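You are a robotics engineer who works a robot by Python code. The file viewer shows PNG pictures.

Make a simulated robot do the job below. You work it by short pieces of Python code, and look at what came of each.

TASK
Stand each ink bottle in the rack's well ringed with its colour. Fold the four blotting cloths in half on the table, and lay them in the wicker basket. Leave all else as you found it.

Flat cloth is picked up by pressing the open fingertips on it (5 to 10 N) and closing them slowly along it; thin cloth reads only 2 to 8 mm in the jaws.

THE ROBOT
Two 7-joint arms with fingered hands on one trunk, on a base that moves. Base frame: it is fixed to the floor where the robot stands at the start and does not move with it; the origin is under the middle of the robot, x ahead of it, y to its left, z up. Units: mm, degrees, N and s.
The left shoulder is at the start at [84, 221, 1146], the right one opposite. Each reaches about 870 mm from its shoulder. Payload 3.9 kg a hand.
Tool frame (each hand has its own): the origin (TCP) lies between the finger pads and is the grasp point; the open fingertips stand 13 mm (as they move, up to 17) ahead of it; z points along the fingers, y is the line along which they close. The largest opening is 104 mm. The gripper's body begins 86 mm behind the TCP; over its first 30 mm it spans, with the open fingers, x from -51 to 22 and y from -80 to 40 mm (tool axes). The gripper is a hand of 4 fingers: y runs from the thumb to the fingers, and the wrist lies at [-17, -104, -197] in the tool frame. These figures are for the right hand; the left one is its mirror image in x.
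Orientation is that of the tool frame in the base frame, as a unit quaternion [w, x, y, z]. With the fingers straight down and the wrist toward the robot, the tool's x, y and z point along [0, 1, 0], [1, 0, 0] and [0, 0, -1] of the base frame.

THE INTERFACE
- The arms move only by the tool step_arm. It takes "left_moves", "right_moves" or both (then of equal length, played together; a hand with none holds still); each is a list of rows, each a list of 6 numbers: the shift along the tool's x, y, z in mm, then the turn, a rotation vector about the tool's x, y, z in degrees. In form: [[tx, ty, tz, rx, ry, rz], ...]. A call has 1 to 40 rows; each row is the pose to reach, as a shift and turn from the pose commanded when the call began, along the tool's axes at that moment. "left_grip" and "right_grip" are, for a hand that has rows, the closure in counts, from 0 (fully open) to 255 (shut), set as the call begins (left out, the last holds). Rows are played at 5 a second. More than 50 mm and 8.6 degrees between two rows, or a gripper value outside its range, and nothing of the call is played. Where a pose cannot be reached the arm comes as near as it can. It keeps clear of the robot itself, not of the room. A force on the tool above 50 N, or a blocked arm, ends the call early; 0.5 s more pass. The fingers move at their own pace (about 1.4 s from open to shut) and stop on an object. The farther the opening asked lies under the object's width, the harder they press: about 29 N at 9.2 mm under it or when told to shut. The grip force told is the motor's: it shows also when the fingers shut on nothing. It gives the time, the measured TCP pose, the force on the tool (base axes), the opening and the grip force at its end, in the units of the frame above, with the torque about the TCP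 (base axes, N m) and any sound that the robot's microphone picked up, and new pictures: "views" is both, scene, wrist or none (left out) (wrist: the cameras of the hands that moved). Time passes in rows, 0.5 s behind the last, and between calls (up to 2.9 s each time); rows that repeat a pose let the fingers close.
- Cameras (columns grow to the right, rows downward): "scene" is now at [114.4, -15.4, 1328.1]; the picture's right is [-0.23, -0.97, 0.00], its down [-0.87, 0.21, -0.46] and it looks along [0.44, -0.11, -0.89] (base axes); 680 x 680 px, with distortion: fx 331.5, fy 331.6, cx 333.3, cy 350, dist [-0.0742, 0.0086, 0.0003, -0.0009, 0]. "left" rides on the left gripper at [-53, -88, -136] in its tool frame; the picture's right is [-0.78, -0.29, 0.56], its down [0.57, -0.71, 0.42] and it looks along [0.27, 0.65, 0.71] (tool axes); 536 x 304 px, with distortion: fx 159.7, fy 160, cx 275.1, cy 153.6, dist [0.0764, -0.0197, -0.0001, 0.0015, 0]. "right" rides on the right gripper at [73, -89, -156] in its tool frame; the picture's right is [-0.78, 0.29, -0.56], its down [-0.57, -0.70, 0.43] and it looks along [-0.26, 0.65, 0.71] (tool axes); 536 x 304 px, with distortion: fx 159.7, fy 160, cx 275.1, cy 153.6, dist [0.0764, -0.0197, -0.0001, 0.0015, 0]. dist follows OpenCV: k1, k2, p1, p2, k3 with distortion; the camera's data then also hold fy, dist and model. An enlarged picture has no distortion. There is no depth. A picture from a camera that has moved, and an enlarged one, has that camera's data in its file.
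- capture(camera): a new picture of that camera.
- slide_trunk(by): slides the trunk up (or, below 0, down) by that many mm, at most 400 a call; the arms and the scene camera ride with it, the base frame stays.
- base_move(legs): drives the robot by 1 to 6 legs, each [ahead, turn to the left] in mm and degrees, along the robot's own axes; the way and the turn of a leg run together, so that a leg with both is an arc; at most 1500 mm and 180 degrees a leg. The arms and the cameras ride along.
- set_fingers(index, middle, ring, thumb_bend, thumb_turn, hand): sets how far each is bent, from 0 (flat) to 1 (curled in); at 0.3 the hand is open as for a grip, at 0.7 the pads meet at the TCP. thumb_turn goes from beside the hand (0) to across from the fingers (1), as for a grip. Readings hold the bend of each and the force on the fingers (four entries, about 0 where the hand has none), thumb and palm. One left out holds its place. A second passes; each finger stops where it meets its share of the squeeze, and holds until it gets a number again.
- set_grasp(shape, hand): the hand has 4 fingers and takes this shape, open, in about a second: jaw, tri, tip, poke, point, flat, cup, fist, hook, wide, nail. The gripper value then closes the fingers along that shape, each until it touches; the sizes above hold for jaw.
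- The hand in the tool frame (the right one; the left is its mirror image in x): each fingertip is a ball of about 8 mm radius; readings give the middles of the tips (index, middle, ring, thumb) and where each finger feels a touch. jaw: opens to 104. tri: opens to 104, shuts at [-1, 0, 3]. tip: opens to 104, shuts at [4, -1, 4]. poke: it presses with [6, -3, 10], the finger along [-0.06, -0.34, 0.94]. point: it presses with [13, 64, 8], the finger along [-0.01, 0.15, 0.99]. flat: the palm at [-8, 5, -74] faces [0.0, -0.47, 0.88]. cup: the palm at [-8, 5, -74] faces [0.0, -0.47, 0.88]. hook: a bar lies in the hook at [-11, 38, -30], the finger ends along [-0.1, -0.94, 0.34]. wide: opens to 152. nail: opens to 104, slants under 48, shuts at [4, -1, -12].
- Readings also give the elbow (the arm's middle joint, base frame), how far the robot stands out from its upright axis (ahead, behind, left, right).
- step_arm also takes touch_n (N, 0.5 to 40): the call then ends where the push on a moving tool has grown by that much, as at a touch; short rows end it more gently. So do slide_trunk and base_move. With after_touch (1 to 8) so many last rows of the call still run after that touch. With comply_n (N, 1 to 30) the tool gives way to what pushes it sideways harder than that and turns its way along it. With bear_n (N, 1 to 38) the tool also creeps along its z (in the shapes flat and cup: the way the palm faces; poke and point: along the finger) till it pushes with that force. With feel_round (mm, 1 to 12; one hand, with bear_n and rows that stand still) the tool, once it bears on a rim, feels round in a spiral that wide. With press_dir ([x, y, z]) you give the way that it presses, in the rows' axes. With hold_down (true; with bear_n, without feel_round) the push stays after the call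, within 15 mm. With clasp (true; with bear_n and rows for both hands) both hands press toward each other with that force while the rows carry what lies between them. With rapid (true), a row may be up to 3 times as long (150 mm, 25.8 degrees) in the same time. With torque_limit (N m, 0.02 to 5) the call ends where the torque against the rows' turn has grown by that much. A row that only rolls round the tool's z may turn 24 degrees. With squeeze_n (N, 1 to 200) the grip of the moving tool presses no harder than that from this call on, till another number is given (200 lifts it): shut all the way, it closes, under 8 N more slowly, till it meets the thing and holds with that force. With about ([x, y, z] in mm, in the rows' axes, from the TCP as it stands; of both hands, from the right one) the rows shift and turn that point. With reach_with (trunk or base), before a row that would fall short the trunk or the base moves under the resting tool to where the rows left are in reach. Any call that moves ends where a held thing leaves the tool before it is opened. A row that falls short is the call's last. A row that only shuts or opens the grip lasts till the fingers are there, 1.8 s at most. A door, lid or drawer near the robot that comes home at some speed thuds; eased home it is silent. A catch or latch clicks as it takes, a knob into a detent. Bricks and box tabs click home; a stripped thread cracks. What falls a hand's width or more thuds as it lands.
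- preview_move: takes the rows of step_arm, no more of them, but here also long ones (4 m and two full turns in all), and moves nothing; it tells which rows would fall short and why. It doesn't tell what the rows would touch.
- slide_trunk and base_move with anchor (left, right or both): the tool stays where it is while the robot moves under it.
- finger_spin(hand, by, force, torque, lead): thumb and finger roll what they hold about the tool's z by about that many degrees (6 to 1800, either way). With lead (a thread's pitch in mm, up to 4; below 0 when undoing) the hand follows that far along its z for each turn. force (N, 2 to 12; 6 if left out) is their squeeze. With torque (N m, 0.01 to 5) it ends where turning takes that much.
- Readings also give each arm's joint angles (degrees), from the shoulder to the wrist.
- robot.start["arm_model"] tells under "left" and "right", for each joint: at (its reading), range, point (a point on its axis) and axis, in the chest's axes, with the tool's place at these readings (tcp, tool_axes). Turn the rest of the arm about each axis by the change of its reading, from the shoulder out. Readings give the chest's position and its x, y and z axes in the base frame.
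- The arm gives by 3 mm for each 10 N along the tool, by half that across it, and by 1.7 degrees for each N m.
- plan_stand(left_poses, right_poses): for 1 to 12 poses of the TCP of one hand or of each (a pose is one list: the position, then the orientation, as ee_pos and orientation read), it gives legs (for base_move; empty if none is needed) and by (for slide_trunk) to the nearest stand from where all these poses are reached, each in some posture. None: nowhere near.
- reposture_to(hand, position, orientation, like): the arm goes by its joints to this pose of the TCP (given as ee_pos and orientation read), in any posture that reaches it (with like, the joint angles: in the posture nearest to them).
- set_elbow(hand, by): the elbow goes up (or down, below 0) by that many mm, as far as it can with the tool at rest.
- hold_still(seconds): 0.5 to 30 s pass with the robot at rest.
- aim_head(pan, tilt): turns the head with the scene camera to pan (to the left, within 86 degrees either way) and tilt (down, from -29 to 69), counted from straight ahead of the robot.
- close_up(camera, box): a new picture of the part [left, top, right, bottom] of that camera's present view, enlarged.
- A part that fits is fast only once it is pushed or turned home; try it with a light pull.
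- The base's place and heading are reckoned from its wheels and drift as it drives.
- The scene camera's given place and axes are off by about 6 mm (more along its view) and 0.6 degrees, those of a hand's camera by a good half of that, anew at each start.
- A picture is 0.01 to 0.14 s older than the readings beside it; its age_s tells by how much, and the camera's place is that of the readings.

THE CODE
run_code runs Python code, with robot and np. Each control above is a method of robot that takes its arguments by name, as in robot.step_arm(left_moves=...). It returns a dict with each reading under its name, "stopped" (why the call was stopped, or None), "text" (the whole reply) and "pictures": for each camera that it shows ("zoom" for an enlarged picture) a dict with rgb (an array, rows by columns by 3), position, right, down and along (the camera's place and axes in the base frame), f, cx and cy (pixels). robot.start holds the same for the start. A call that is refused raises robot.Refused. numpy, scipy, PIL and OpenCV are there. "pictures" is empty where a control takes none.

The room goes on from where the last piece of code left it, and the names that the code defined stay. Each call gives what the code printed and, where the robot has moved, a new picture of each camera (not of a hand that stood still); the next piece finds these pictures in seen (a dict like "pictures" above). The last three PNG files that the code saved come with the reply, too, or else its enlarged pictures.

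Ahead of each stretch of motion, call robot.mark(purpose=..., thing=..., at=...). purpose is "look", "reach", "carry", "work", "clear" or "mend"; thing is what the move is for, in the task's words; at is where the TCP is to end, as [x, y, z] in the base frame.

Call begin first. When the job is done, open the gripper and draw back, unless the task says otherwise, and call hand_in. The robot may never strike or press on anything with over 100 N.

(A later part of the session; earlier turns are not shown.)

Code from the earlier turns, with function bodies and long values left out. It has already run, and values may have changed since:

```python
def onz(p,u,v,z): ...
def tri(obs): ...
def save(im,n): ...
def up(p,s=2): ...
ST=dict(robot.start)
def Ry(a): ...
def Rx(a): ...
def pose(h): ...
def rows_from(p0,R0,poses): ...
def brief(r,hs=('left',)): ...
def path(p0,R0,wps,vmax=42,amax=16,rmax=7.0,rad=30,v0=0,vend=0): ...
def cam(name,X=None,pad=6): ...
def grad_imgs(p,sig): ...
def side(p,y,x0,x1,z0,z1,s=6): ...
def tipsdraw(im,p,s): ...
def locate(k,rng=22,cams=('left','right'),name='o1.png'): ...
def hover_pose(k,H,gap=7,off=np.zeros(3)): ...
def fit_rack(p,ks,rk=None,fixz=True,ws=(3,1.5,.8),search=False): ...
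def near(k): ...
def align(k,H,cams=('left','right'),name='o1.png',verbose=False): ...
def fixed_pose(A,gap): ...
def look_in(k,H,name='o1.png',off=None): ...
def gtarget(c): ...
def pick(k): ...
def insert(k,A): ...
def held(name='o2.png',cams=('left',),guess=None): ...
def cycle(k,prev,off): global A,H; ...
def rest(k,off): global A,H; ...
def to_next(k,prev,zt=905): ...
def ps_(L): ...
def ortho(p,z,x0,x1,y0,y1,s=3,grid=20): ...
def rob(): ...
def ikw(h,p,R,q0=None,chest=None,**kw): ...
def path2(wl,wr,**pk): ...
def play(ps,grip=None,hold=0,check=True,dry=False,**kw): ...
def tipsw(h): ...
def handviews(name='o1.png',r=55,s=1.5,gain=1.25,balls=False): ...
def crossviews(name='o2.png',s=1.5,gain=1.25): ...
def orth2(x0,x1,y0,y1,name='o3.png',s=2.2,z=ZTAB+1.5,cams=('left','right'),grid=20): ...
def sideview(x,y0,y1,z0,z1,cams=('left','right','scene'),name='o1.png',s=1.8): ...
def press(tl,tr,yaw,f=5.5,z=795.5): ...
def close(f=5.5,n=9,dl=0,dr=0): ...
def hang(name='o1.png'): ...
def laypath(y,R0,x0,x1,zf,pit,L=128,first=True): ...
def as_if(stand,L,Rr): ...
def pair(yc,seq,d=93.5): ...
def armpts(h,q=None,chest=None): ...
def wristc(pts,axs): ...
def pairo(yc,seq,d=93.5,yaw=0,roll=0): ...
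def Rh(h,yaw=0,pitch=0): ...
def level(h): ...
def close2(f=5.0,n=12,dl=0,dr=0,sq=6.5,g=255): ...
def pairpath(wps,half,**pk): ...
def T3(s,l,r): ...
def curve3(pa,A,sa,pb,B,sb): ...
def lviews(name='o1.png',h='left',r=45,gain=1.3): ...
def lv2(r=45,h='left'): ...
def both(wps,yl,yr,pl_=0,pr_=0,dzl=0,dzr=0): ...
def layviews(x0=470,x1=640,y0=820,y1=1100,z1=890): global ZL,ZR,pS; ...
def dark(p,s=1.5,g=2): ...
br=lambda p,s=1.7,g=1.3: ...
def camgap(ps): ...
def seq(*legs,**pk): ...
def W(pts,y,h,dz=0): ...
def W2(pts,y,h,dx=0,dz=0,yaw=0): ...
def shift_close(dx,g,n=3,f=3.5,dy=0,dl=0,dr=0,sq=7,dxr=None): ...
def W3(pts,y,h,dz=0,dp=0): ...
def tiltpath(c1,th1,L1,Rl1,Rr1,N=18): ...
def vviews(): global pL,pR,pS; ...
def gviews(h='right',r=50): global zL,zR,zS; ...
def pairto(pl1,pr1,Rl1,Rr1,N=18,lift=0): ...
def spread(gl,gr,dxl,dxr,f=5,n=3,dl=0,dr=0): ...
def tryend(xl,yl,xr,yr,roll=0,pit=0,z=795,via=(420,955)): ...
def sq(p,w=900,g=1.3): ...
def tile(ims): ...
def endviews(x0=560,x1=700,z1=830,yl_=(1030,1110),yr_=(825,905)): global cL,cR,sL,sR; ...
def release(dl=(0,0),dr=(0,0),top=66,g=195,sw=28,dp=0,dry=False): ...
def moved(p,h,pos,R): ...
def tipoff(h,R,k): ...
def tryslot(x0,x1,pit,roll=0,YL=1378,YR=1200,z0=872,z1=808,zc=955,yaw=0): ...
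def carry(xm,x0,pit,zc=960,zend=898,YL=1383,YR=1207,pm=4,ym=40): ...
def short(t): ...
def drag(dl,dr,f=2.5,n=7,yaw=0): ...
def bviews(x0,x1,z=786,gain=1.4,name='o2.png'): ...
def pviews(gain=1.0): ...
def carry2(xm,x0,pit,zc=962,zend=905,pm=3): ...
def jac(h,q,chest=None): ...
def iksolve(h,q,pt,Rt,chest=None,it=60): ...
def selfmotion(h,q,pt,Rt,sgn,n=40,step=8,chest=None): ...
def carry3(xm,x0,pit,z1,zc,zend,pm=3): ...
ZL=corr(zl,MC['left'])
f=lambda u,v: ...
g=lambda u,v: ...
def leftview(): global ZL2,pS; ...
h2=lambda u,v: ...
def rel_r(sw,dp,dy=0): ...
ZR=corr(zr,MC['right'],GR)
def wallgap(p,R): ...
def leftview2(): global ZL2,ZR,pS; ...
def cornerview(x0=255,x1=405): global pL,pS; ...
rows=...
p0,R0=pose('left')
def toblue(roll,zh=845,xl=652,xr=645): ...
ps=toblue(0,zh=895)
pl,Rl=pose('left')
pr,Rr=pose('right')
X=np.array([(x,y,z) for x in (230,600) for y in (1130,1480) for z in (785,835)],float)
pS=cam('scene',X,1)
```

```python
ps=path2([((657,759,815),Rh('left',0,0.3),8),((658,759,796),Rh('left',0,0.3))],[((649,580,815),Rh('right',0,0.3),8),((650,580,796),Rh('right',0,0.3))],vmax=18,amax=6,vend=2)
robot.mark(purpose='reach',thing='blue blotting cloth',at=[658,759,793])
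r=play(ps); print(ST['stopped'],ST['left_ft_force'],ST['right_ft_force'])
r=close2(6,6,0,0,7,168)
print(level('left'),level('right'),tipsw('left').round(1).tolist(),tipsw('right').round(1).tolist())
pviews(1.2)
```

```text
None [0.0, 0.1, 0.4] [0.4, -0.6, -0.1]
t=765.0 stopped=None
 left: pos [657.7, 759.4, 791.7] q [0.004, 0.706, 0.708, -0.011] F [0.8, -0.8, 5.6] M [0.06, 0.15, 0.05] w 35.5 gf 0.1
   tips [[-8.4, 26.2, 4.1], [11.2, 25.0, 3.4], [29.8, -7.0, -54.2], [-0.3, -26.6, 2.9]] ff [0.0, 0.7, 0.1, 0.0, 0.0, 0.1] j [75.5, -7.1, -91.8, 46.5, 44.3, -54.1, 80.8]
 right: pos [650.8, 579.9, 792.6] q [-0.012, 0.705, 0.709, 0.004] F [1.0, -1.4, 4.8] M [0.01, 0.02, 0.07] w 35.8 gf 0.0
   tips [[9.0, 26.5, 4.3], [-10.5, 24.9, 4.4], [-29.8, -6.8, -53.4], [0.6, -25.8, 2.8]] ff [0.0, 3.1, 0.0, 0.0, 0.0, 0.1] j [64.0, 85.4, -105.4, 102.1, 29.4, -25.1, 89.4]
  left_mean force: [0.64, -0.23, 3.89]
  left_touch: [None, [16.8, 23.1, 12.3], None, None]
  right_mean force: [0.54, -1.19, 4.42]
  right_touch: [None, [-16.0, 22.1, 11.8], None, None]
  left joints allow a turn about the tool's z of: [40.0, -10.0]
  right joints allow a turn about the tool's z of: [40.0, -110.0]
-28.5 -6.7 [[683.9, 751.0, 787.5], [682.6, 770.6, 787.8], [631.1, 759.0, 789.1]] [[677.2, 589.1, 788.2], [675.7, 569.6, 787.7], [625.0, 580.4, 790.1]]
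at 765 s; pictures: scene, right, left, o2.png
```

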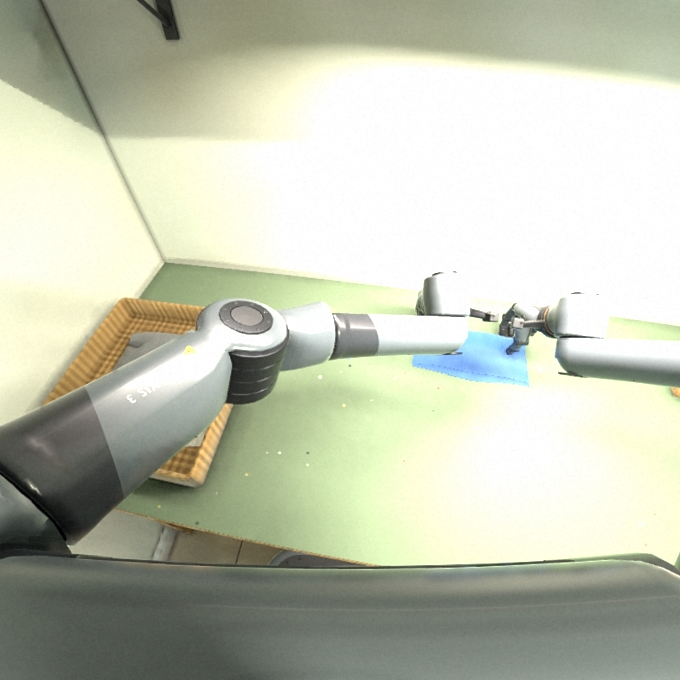

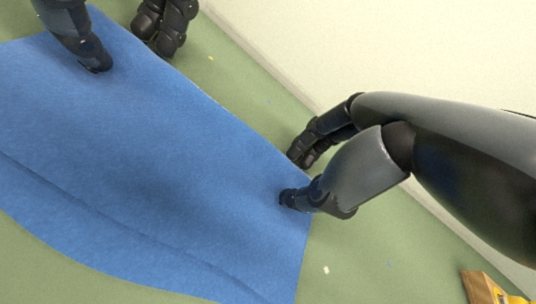

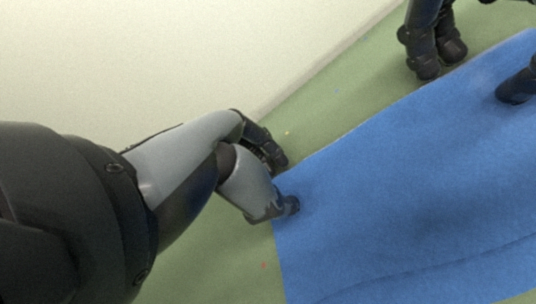

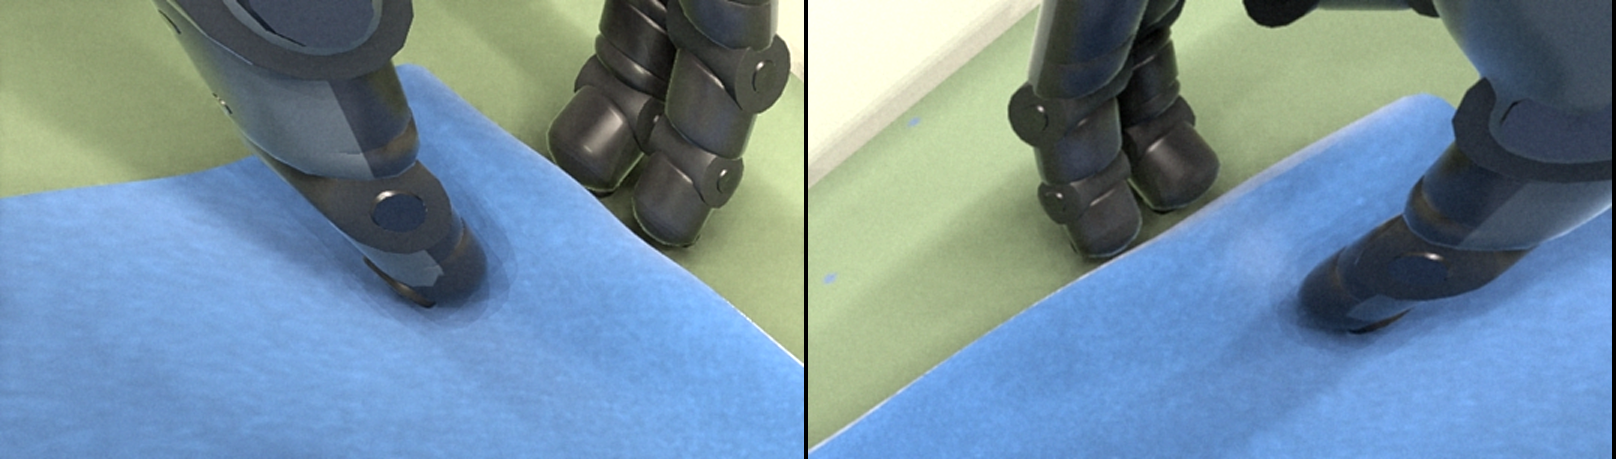

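```python
robot.mark(purpose='work',thing='blue blotting cloth',at=[640,759,792])
r=shift_close(-11,202,n=4,f=7,sq=7,dl=0.8,dr=0.1); brief(r,('left','right'))
print(level('left'),level('right'),tipsw('left').round(1).tolist(),tipsw('right').round(1).tolist())
pviews(1.2)
```

```text
t=766.3 stopped=None
 left: pos [646.9, 759.4, 790.3] q [0.0, 0.706, 0.708, -0.015] F [1.1, -0.3, 4.8] M [0.04, 0.0, -0.03] w 21.1 gf 5.9
   tips [[-8.2, 13.9, 3.0], [11.3, 17.2, 3.6], [30.8, -7.0, -58.6], [-1.1, -12.8, 1.4]] ff [0.1, 3.0, 0.0, 0.1, 0.0, 0.0] j [74.9, -5.1, -91.4, 50.9, 43.0, -55.9, 82.4]
 right: pos [639.9, 580.1, 791.8] q [-0.012, 0.705, 0.709, 0.004] F [-0.1, -0.9, 4.4] M [0.07, 0.12, 0.04] w 20.3 gf 2.3
   tips [[7.8, 14.1, 3.1], [-11.2, 15.2, 2.6], [-29.8, -7.2, -60.3], [0.9, -14.5, 1.0]] ff [0.0, 0.1, 0.1, 0.1, 0.0, 0.0] j [62.6, 86.9, -104.6, 104.2, 26.9, -25.7, 91.0]
  left_touch: [None, [16.4, 14.4, 10.6], None, None]
  left joints allow a turn about the tool's z of: [40.0, -10.0]
  right joints allow a turn about the tool's z of: [40.0, -120.0]
-2.8 -27.0 [[660.8, 751.2, 787.2], [664.0, 770.7, 786.1], [634.1, 758.2, 789.2]] [[653.9, 588.0, 788.7], [655.1, 569.0, 788.8], [625.4, 580.9, 791.0]]
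at 766 s; pictures: scene, right, left, o2.png
```

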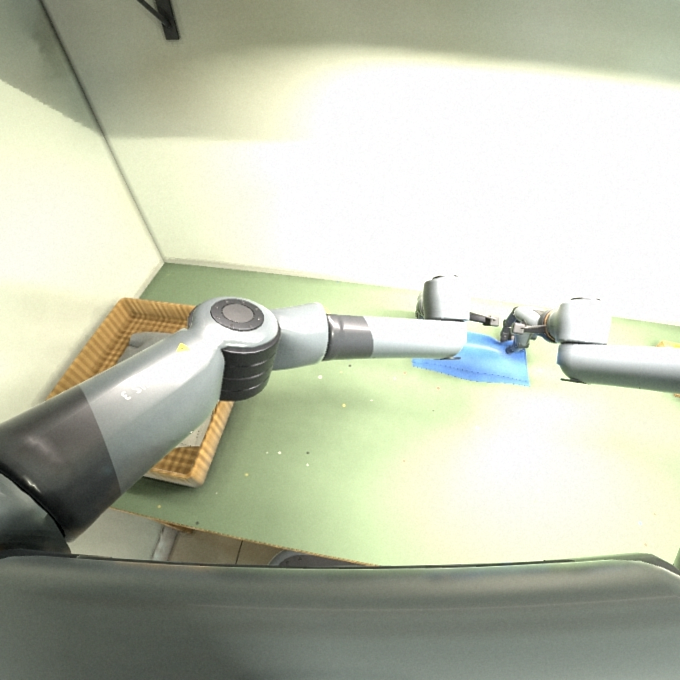

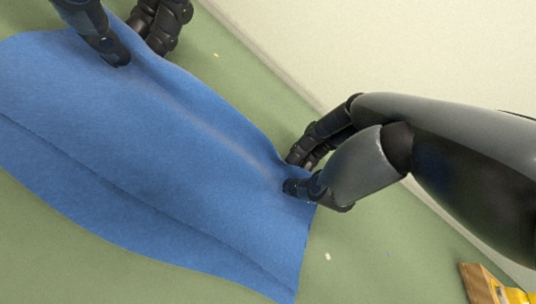

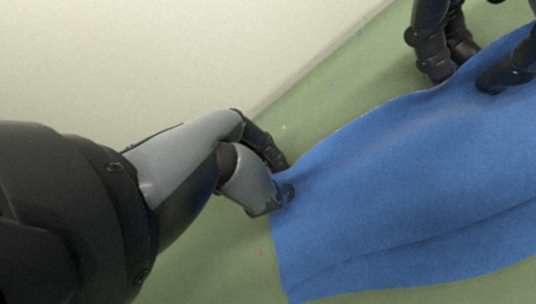

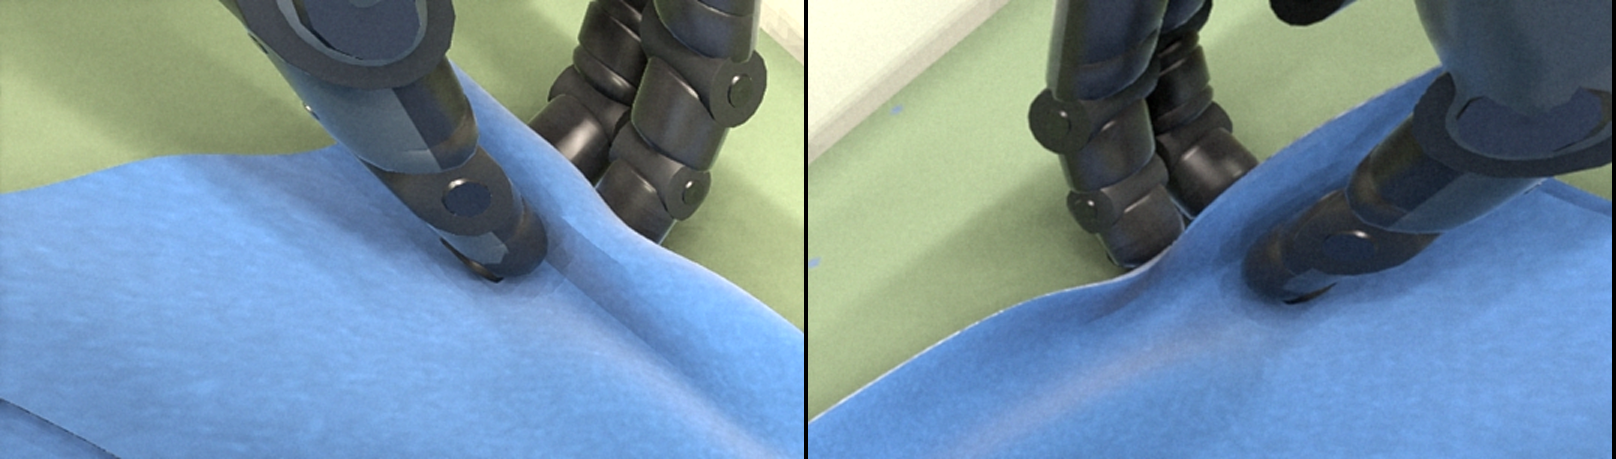

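```python
r=shift_close(-7,255,n=4,f=7,sq=7,dl=0.0,dr=1.0); brief(r,('left','right'))
print(level('left'),level('right'),tipsw('left').round(1).tolist(),tipsw('right').round(1).tolist())
pviews(1.2)
```

```text
t=767.7 stopped=None
 left: pos [641.5, 759.5, 790.7] q [0.003, 0.706, 0.708, -0.014] F [3.4, -0.4, 6.9] M [-0.05, -0.11, 0.01] w 13.4 gf 7.2
   tips [[-8.2, 13.9, 3.0], [10.8, 11.9, 2.6], [30.0, -3.9, -64.1], [-0.4, -9.1, 0.1]] ff [6.5, 0.0, 0.1, 0.0, 0.1, 0.0] j [74.5, -3.7, -91.4, 53.9, 41.4, -56.9, 84.1]
 right: pos [635.4, 581.0, 791.8] q [-0.017, 0.705, 0.709, 0.004] F [3.9, -0.1, 6.0] M [0.12, -0.08, 0.03] w 12.5 gf 7.2
   tips [[7.5, 13.1, 3.7], [-11.7, 9.7, 1.8], [-30.3, -5.2, -64.8], [1.1, -6.8, 0.8]] ff [5.8, 0.0, 0.0, 0.1, 0.0, 0.0] j [62.3, 87.5, -104.6, 104.9, 27.1, -25.4, 91.0]
  left_touch: [[-6.4, 13.8, 12.1], None, None, None]
  right_touch: [[6.0, 14.3, 11.6], None, None, None]
  left joints allow a turn about the tool's z of: [50.0, -10.0]
  right joints allow a turn about the tool's z of: [40.0, -130.0]
10.0 5.5 [[655.4, 751.3, 787.7], [653.3, 770.3, 787.7], [632.4, 759.1, 790.8]] [[648.4, 588.7, 788.1], [645.1, 569.4, 789.5], [628.6, 582.1, 791.2]]
at 768 s; pictures: scene, right, left, o2.png
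```

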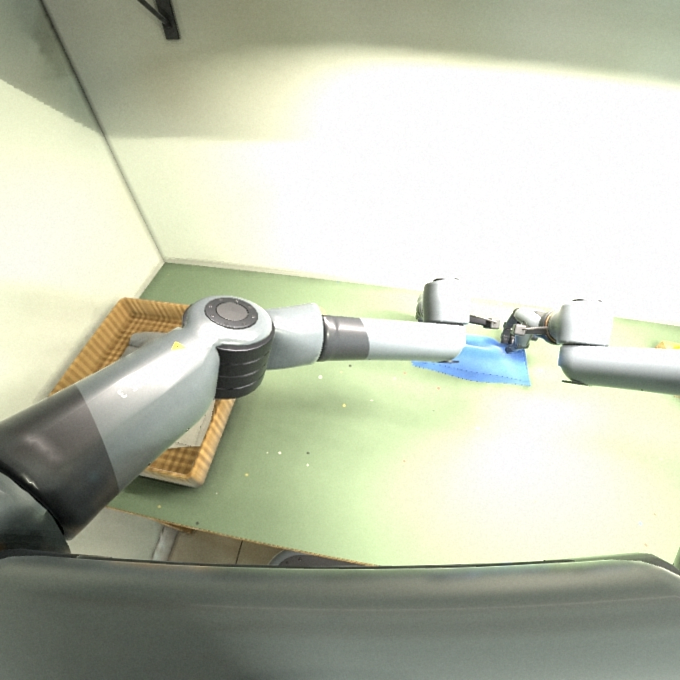

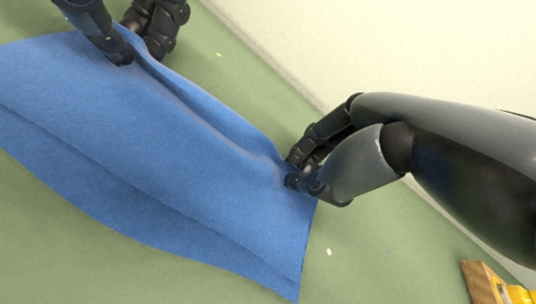

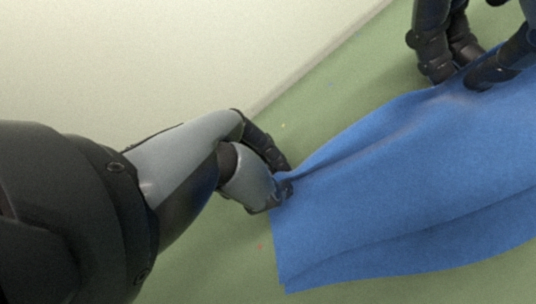

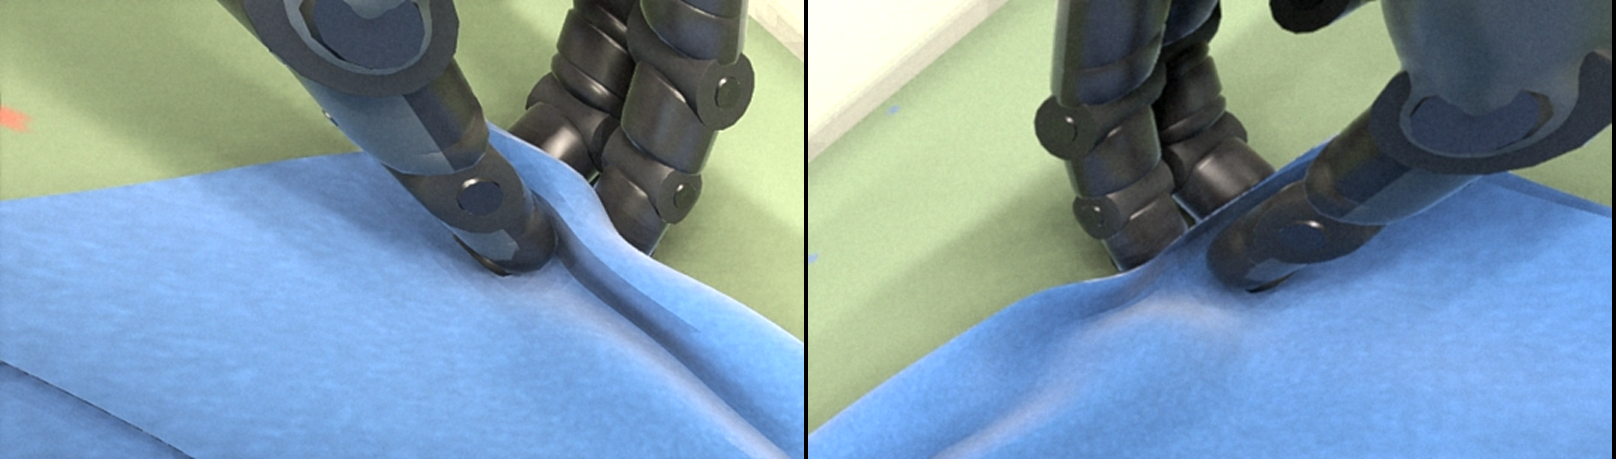

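```python
r=close2(3,2,0,0,20)
pl,Rl=pose('left'); pr,Rr=pose('right')
ps=path2([(pl+[-2,-0.7,10],Rl,4),(pl+[-14,-1.2,36],Ry(2)@Rl)],[(pr+[-2,0.7,10],Rr,4),(pr+[-14,1.2,36],Ry(1)@Rr)],vmax=10,amax=3,v0=2)
robot.mark(purpose='carry',thing='blue blotting cloth',at=list(pl+[-14,0,36]))
r=brief(play(ps),('left','right'))
pviews(1.2); orth2(515,700,520,820,name='o3.png',s=2.7)
```

```text
t=769.2 stopped=None
 left: pos [640.2, 759.1, 791.1] q [0.001, 0.706, 0.708, -0.016] F [1.0, -0.4, 3.4] M [-0.01, -0.02, 0.02] w 8.5 gf 19.7
   tips [[-7.4, 9.4, 4.1], [11.0, 8.8, 0.6], [30.0, -3.9, -64.1], [0.8, -4.9, 0.0]] ff [2.6, 0.1, 0.1, 0.0, 0.1, 0.1] j [74.5, -3.6, -91.3, 54.2, 41.7, -57.2, 83.9]
 right: pos [633.9, 581.2, 792.1] q [-0.019, 0.705, 0.709, 0.003] F [2.9, 0.1, 4.0] M [0.12, -0.02, 0.04] w 7.3 gf 19.8
   tips [[8.0, 10.3, 4.4], [-11.1, 8.4, 1.8], [-30.3, -5.2, -64.8], [-0.5, -6.3, 0.9]] ff [2.9, 0.0, 0.0, 0.0, 0.1, 0.1] j [62.6, 87.7, -104.7, 105.4, 27.6, -25.7, 90.6]
  left_mean force: [1.44, -0.5, 3.96]
  left_touch: [[-6.7, 10.5, 11.2], None, None, None]
  right_mean force: [3.17, 0.02, 4.71]
  right_touch: [[5.2, 11.4, 12.3], None, None, None]
  left joints allow a turn about the tool's z of: [50.0, -10.0]
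  right joints allow a turn about the tool's z of: [40.0, -130.0]
t=771.3 stopped=None
 left: pos [626.3, 757.8, 825.4] q [-0.014, 0.705, 0.709, -0.027] F [0.0, 0.0, 0.1] M [-0.02, 0.02, -0.02] w 7.0 gf 19.7
   tips [[-7.4, 9.4, 4.1], [11.3, 8.5, 2.3], [30.0, -3.9, -64.1], [0.8, -4.9, 0.0]] ff [0.1, 0.1, 0.0, 0.1, 0.0, 0.0] j [79.2, 1.0, -90.6, 63.5, 47.0, -62.0, 85.1]
 right: pos [619.2, 581.7, 825.0] q [-0.027, 0.705, 0.708, -0.007] F [0.4, -0.4, -0.3] M [0.08, 0.05, 0.05] w 4.8 gf 20.3
   tips [[8.2, 10.1, 4.2], [-11.4, 8.1, 3.0], [-30.3, -5.2, -64.8], [0.3, -6.3, 0.0]] ff [0.0, 0.0, 0.0, 0.1, 0.1, 0.0] j [67.6, 93.2, -106.1, 112.6, 35.5, -29.0, 83.6]
  left joints allow a turn about the tool's z of: [80.0, -20.0]
  right joints allow a turn about the tool's z of: [40.0, -20.0]
at 771 s; pictures: scene, right, left, o2.png, o3.png
```

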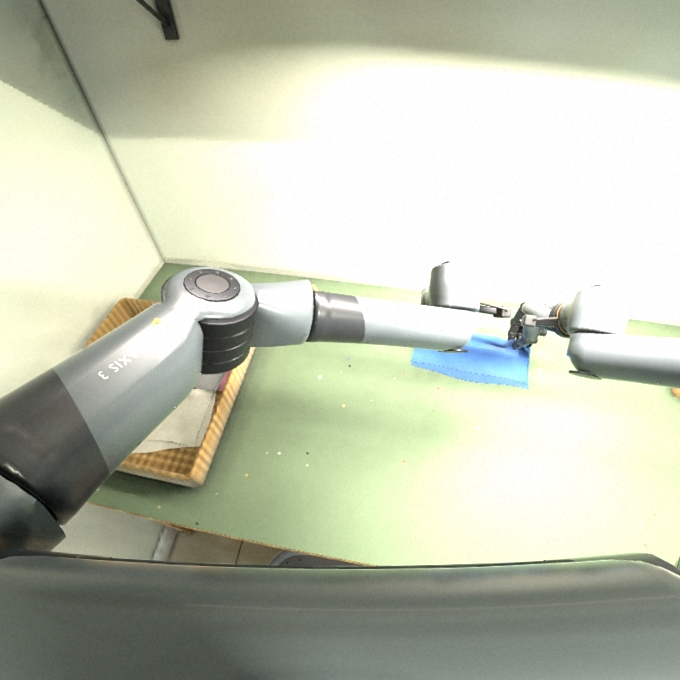

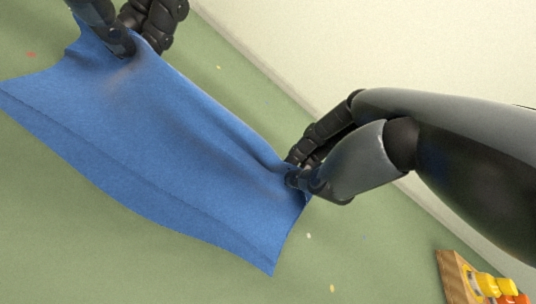

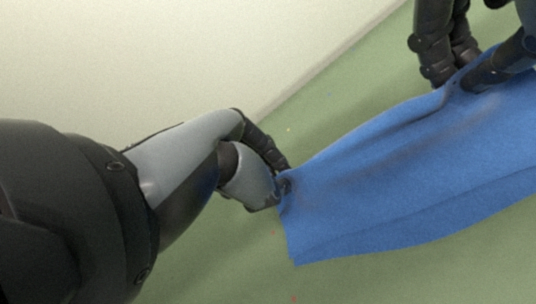

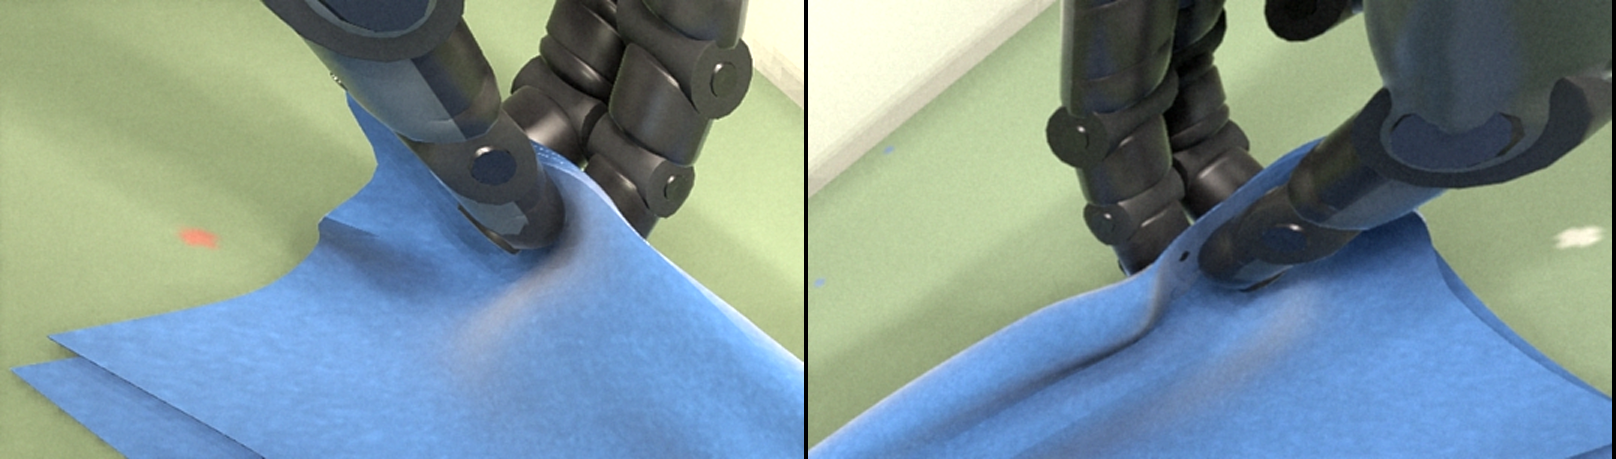

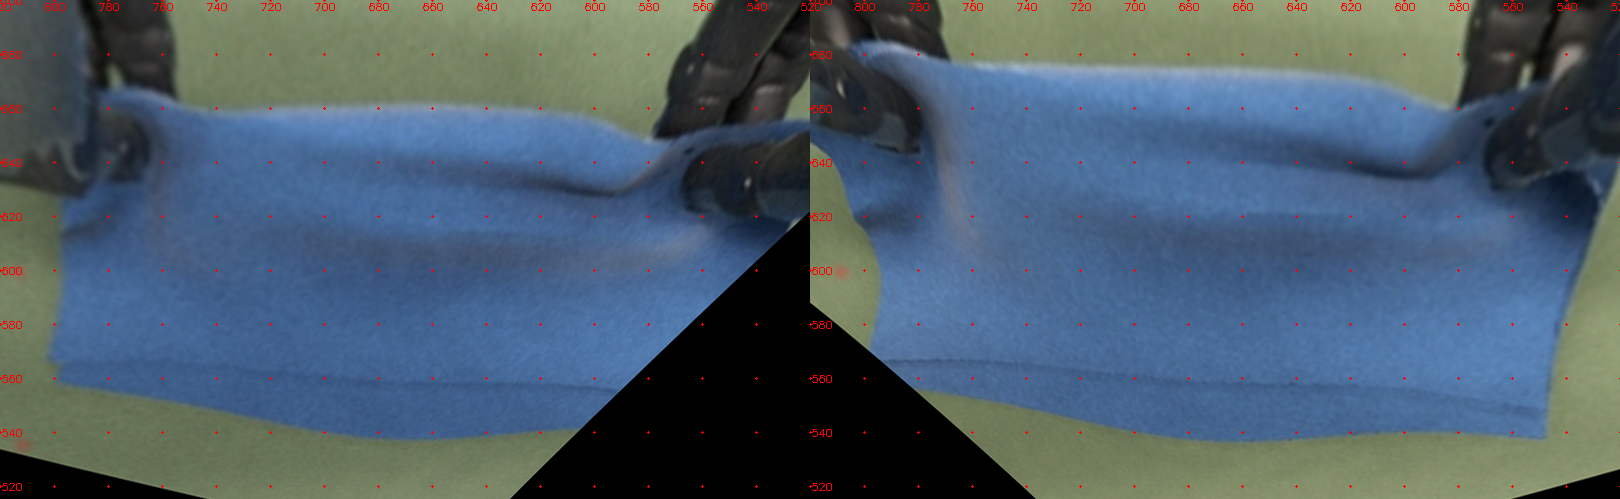

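```python
pl,Rl=pose('left'); pr,Rr=pose('right'); c0,A0=rob(); dY=np.linalg.norm(pl-pr); print(dY)
def simarm(h,ps,ch):
    q=np.array(ST[h+'_joint angles'],float); out=[]; pp=armpts(h,q,ch)[0]
    for p,R in ps:
        for t in (0.25,.5,.75,1): q,_=iksolve(h,q,pp+(p-pp)*t,R,ch,it=8)
        pp=p; out.append(q.copy())
    return np.array(out)
YL=1381; YR=YL-176.2
for dz in (48,100,140):
    z0=pr[2]+dz; ze=905+dz-48
    wr=[((600,620,max(z0,930)),Rh('right',0,2),40),((520,850,max(965,z0)),Rh('right',0,3),80),((430,1060,max(968,ze)),Rh('right',0,6),60),((325,YR-10,max(968,ze)),Rh('right',0,12),30),((312,YR,ze),Rh('right',0,14))]
    ps=path(pr+[0,0,dz],Rr,wr,vmax=32,amax=8)
    Q=simarm('right',ps,(c0+[0,0,dz],A0)); print(dz); print(Q[::3].round())
```

```text
176.24352470374612
48
[[  68.   93. -106.  113.   36.  -30.   83.]
 [  73.   97. -104.  123.   39.  -38.   83.]
 [  76.   92. -102.  133.   38.  -51.   92.]
 [  79.   79.  -99.  137.   40.  -65.  102.]
 [  83.   63.  -96.  135.   45.  -76.  111.]
 [  86.   45.  -93.  129.   51.  -84.  119.]
 [  89.   27.  -90.  118.   57.  -89.  123.]
 [  92.   11.  -86.  106.   62.  -91.  126.]
 [  92.   -4.  -86.   92.   65.  -90.  126.]
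 [  89.   -7.  -90.   88.   63.  -86.  127.]]
100
[[  67.   93. -106.  113.   35.  -30.   84.]
 [  67.   92. -104.  121.   30.  -38.   92.]
 [  70.   84. -102.  129.   29.  -53.  100.]
 [  73.   71. -100.  132.   32.  -66.  107.]
 [  76.   55.  -97.  130.   37.  -77.  114.]
 [  79.   37.  -94.  122.   43.  -85.  120.]
 [  81.   20.  -91.  112.   49.  -90.  123.]
 [  83.    4.  -88.   99.   54.  -92.  125.]
 [  83.   -7.  -87.   88.   57.  -91.  124.]]
140
[[  67.   93. -106.  113.   35.  -30.   84.]
 [  66.   91. -104.  120.   28.  -38.   93.]
 [  67.   82. -103.  127.   26.  -52.  102.]
 [  69.   68. -101.  128.   27.  -65.  109.]
 [  72.   52.  -98.  126.   33.  -76.  115.]
 [  75.   36.  -95.  120.   40.  -85.  119.]
 [  78.   19.  -91.  110.   46.  -90.  122.]
 [  80.    3.  -88.   98.   51.  -93.  124.]
 [  81.   -7.  -86.   88.   55.  -92.  123.]]
at 771 s; pictures: none, as the robot has not moved
```

```python
robot.mark(purpose='carry',thing='blue blotting cloth',at=[325,1381,915])
r=brief(robot.slide_trunk(by=48),('left','right')); print(ST['chest position'])
pl,Rl=pose('left'); pr,Rr=pose('right'); dY=np.linalg.norm(pl-pr)-0.3; YR=YL-dY
def carry4(x0=325,ze=925,zc=968,pit=14):
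    base=[((598,pl[1]+6,915),2,15),((575,pl[1]+70,945),2,40),((510,1040,zc-5),3,80),((430,1240,zc),6,60),((x0+10,YL-8,zc),pit-2,30),((x0,YL,ze),pit)]
    wl=[(b[0],Rh('left',0,b[1]))+tuple(b[2:]) for b in base]
    wr=[((b[0][0],b[0][1]-dY,b[0][2]),Rh('right',0,b[1]))+tuple(b[2:]) for b in base]
    return wl,wr
ps=path2(*carry4(),vmax=32,amax=7,v0=4)
print(len(ps['left']),camgap(ps),[round(float(np.linalg.norm(a[0]-b[0])),1) for a,b in zip(ps['left'],ps['right'])][::3],short(play(ps,dry=True)))
crossviews()
```

```text
t=772.5 stopped=None
 left: pos [626.2, 757.3, 872.4] q [-0.014, 0.705, 0.709, -0.028] F [-0.1, 0.0, 0.2] M [-0.01, 0.0, -0.01] w 7.0 gf 20.1
   tips [[-7.4, 9.4, 4.1], [11.3, 8.5, 2.3], [30.0, -3.9, -64.1], [0.8, -4.9, 0.0]] ff [0.0, 0.0, 0.0, 0.0, 0.0, 0.0] j [79.4, 0.9, -91.1, 63.5, 47.3, -61.8, 85.4]
 right: pos [619.8, 581.0, 872.3] q [-0.027, 0.705, 0.708, -0.008] F [0.6, -0.5, -0.1] M [0.09, 0.08, 0.06] w 4.8 gf 20.3
   tips [[8.2, 10.1, 4.2], [-11.4, 8.1, 3.0], [-30.3, -5.2, -64.8], [0.3, -6.3, 0.0]] ff [0.0, 0.1, 0.0, 0.0, 0.0, 0.1] j [67.7, 93.0, -106.3, 112.4, 35.4, -28.8, 83.7]
[15.8, 875.4, 1223.2]
28 59 [176.3, 173.8, 173.9, 174.2, 174.6, 174.9, 175.2, 175.6, 176.0, 176.1] ok
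at 773 s; pictures: scene, right, left, o2.png
```

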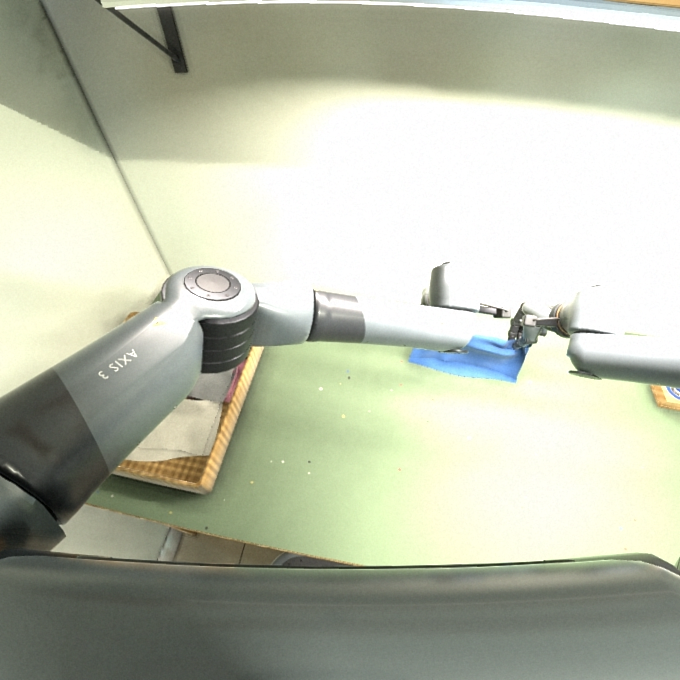

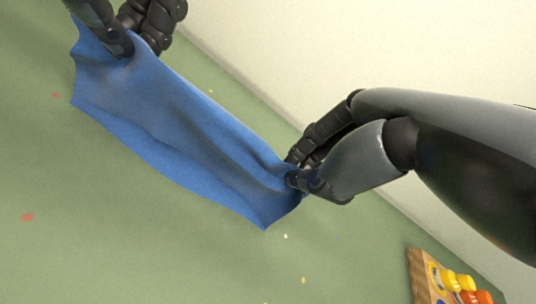

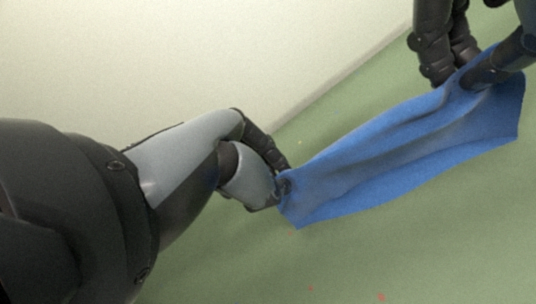

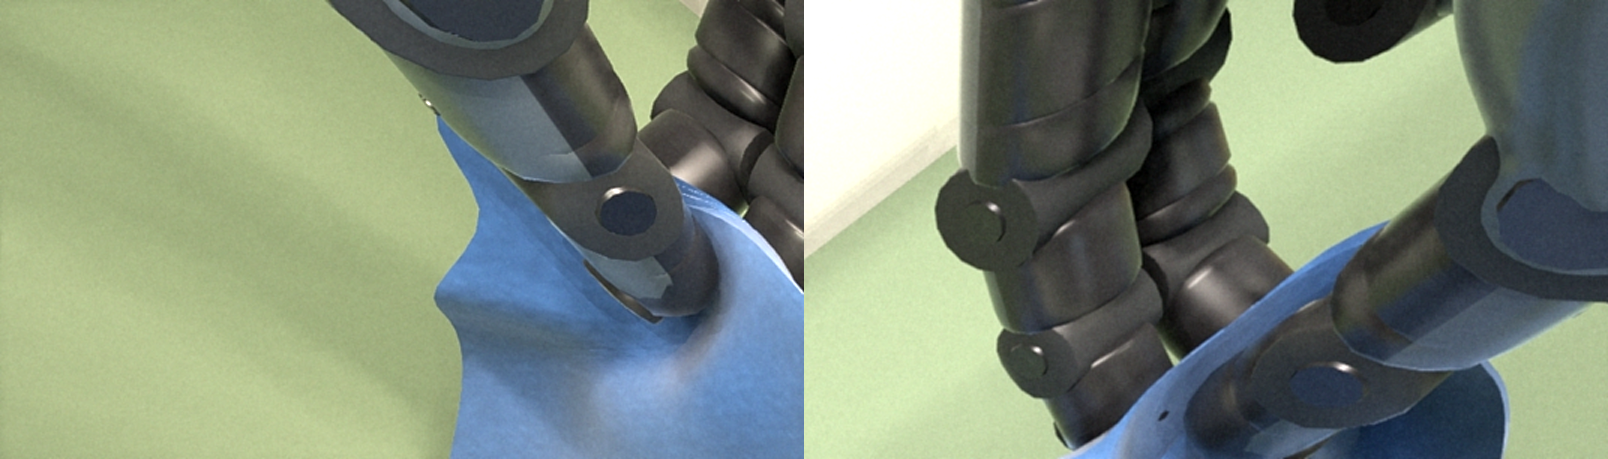

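```python
ps=path2(*carry4(ze=935,zc=978),vmax=32,amax=7,v0=4)
print(len(ps['left']),camgap(ps),max(round(float(np.linalg.norm(a[0]-b[0])),1) for a,b in zip(ps['left'],ps['right'])))
r=brief(play(ps),('left','right')); print(ST['left_elbow'],ST['right_elbow'])
layviews(240,440,1140,1450,940)
```

```text
28 59 176.3
t=778.7 stopped=None
 left: pos [326.2, 1382.2, 936.0] q [-0.079, 0.701, 0.702, -0.095] F [0.0, -0.3, 0.2] M [0.0, 0.01, -0.02] w 6.9 gf 20.1
   tips [[-7.9, 9.9, 3.4], [11.3, 8.5, 2.3], [30.0, -3.9, -64.1], [0.8, -4.9, 0.0]] ff [0.0, 0.0, 0.1, 0.0, 0.0, 0.0] j [63.1, 122.9, -94.1, 131.3, 87.7, -33.2, 14.3]
 right: pos [325.3, 1206.8, 934.4] q [-0.096, 0.702, 0.701, -0.08] F [0.2, -0.2, -0.2] M [0.1, 0.02, 0.04] w 2.7 gf 19.6
   tips [[8.3, 9.1, 4.2], [-11.4, 8.1, 3.0], [-30.3, -5.2, -64.8], [-0.1, -6.6, 1.6]] ff [0.0, 0.0, 0.0, 0.0, 0.1, 0.0] j [99.0, -4.4, -90.5, 89.0, 72.1, -82.0, 126.7]
  left joints allow a turn about the tool's z of: [190.0, -20.0]
  right joints allow a turn about the tool's z of: [10.0, -80.0]
[-23.9, 1363.1, 1338.2] [368.0, 858.8, 1243.9]
at 780 s; pictures: scene, right, left, o3.png, o1.png, o2.png
```

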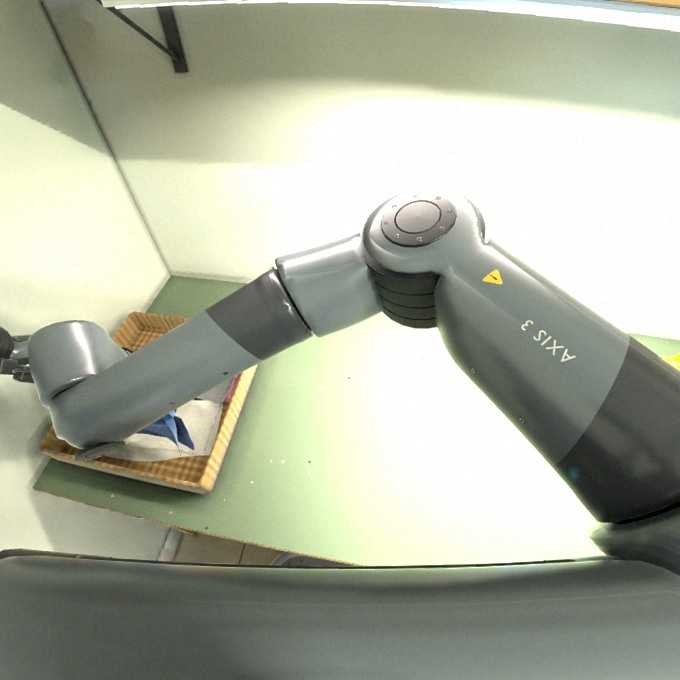

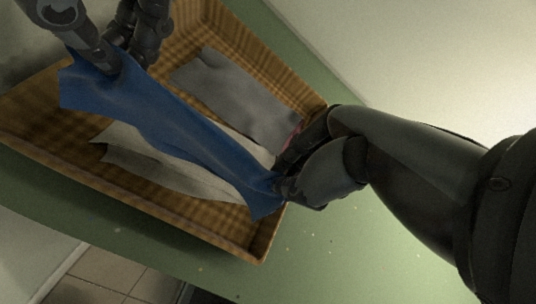

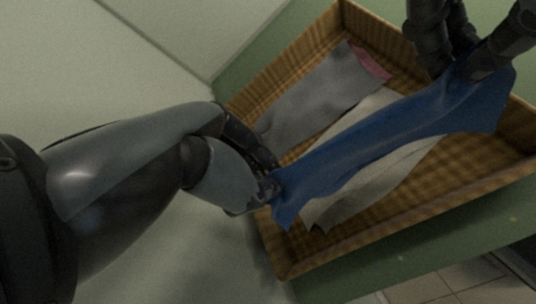

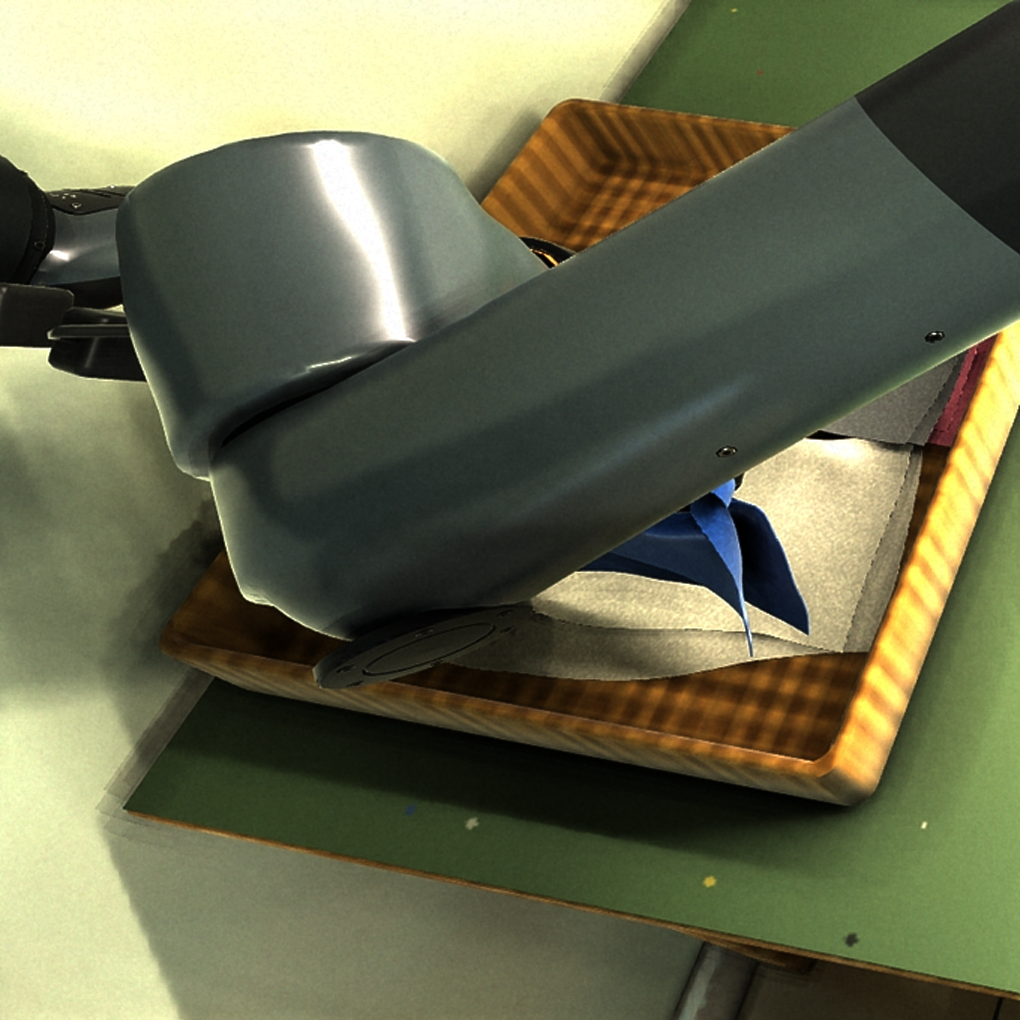

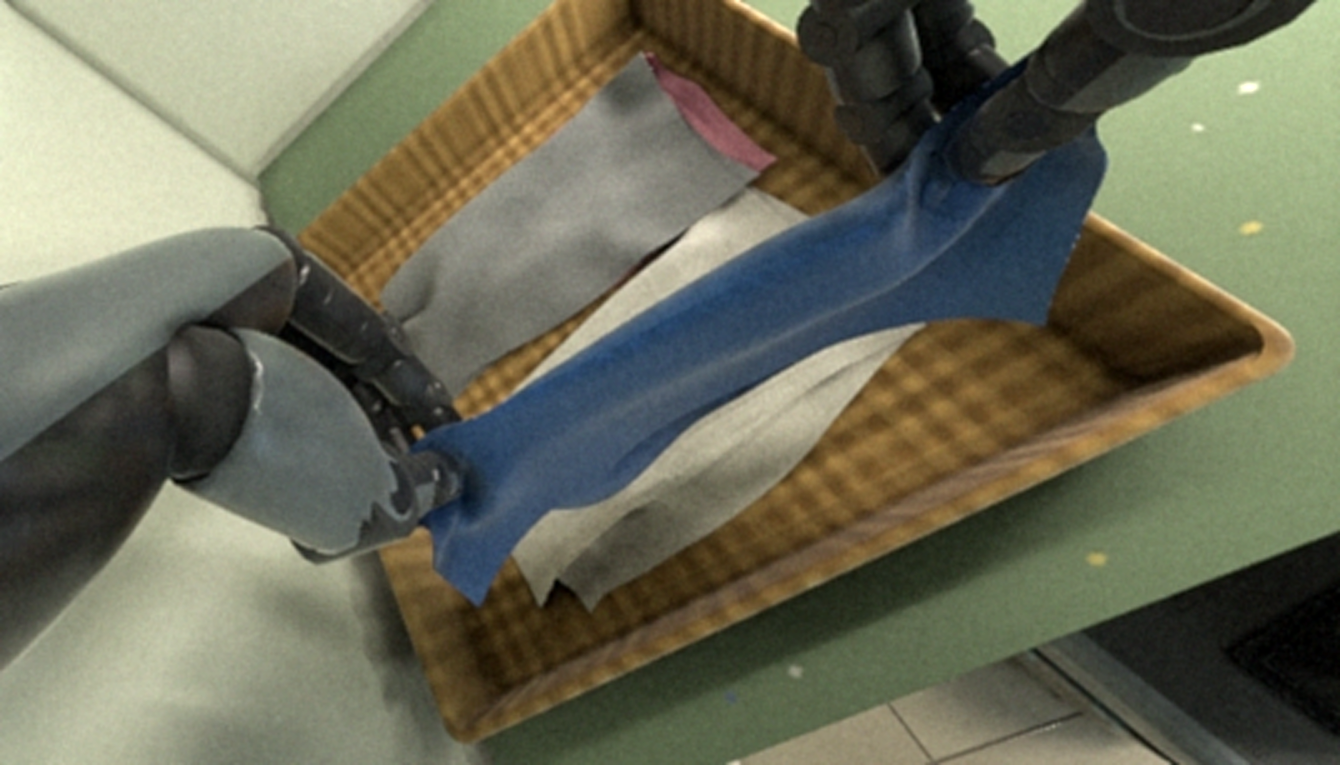

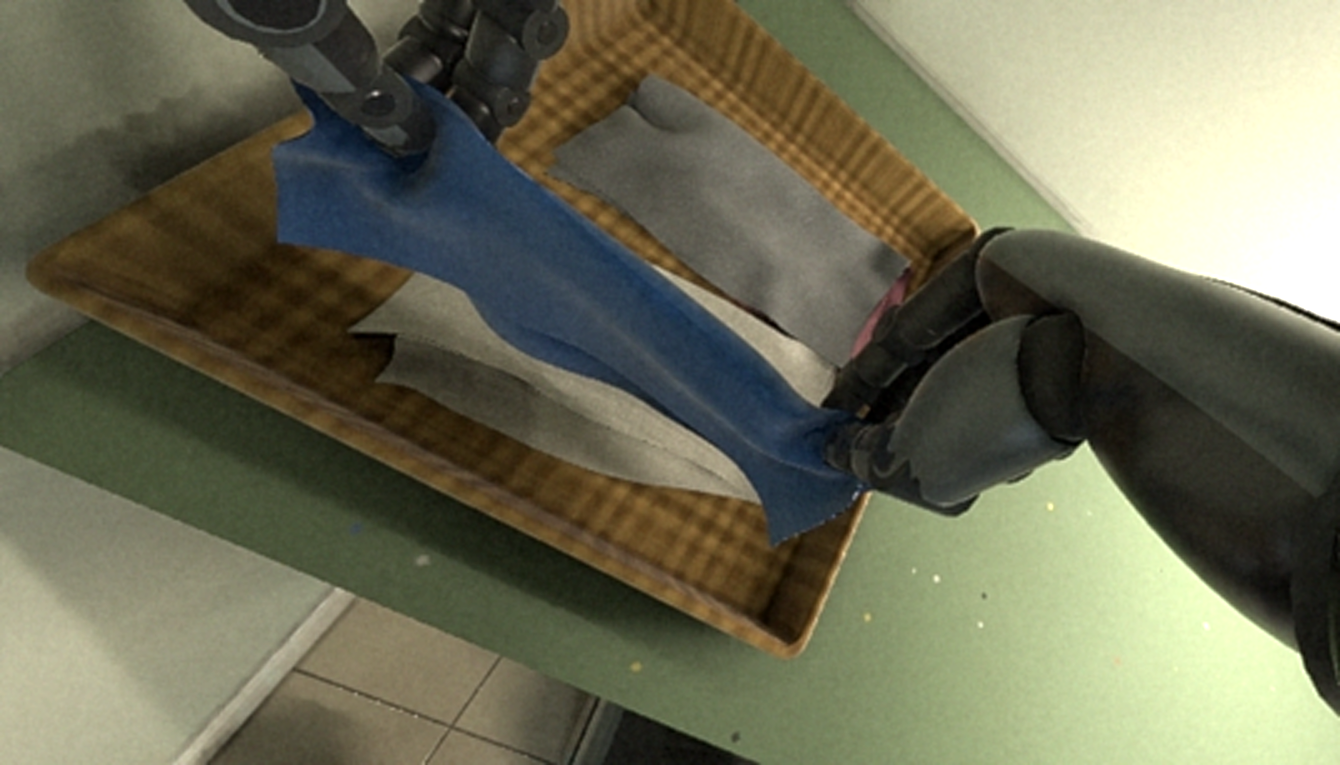

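```python
for nm,a,b,c in (('TL',(480,605),(279,241),None),('TR',(1047,325),(776,546),(752,657)),('mid',(610,482),(520,332),None),('creamTL',(541,606),(349,331),None),('creamBL',(590,612),(375,380),None)):
    obs=[(ZL,*f(*a)),(ZR,*f(*b))]+([(pS,*g(*c))] if c else [])
    X,e=tri(obs); print(nm,X.round(1),e)
print('BR',[onz(pS,*g(808,633),z).round() for z in (815,825,835)])
pl,Rl=pose('left'); pr,Rr=pose('right')
pts=[(328,905,14,10),(344,878,15,12),(366,850,16,15),(390,830,16,12),(412,818,15)]
YL=1382; YR=1206.5
ps=path2(W3(pts,YL,'left'),W3(pts,YR,'right'),vmax=14,amax=5); print(len(ps['left']),short(play(ps,dry=True)))
```

```text
TL [ 286.  1419.2  865.4] [2.5, 2.5]
TR [ 277.7 1187.5  858.3] [2.3, 4.4, 2.3]
mid [ 304.3 1340.6  859.9] [2.1, 2.1]
creamTL [ 273.  1418.8  788.8] [2.5, 2.5]
creamBL [ 259.  1395.6  785.7] [2.5, 2.5]
BR [array([ 302., 1189.,  815.]), array([ 299., 1184.,  825.]), array([ 296., 1179.,  835.])]
14 ok
at 781 s; pictures: scene
```

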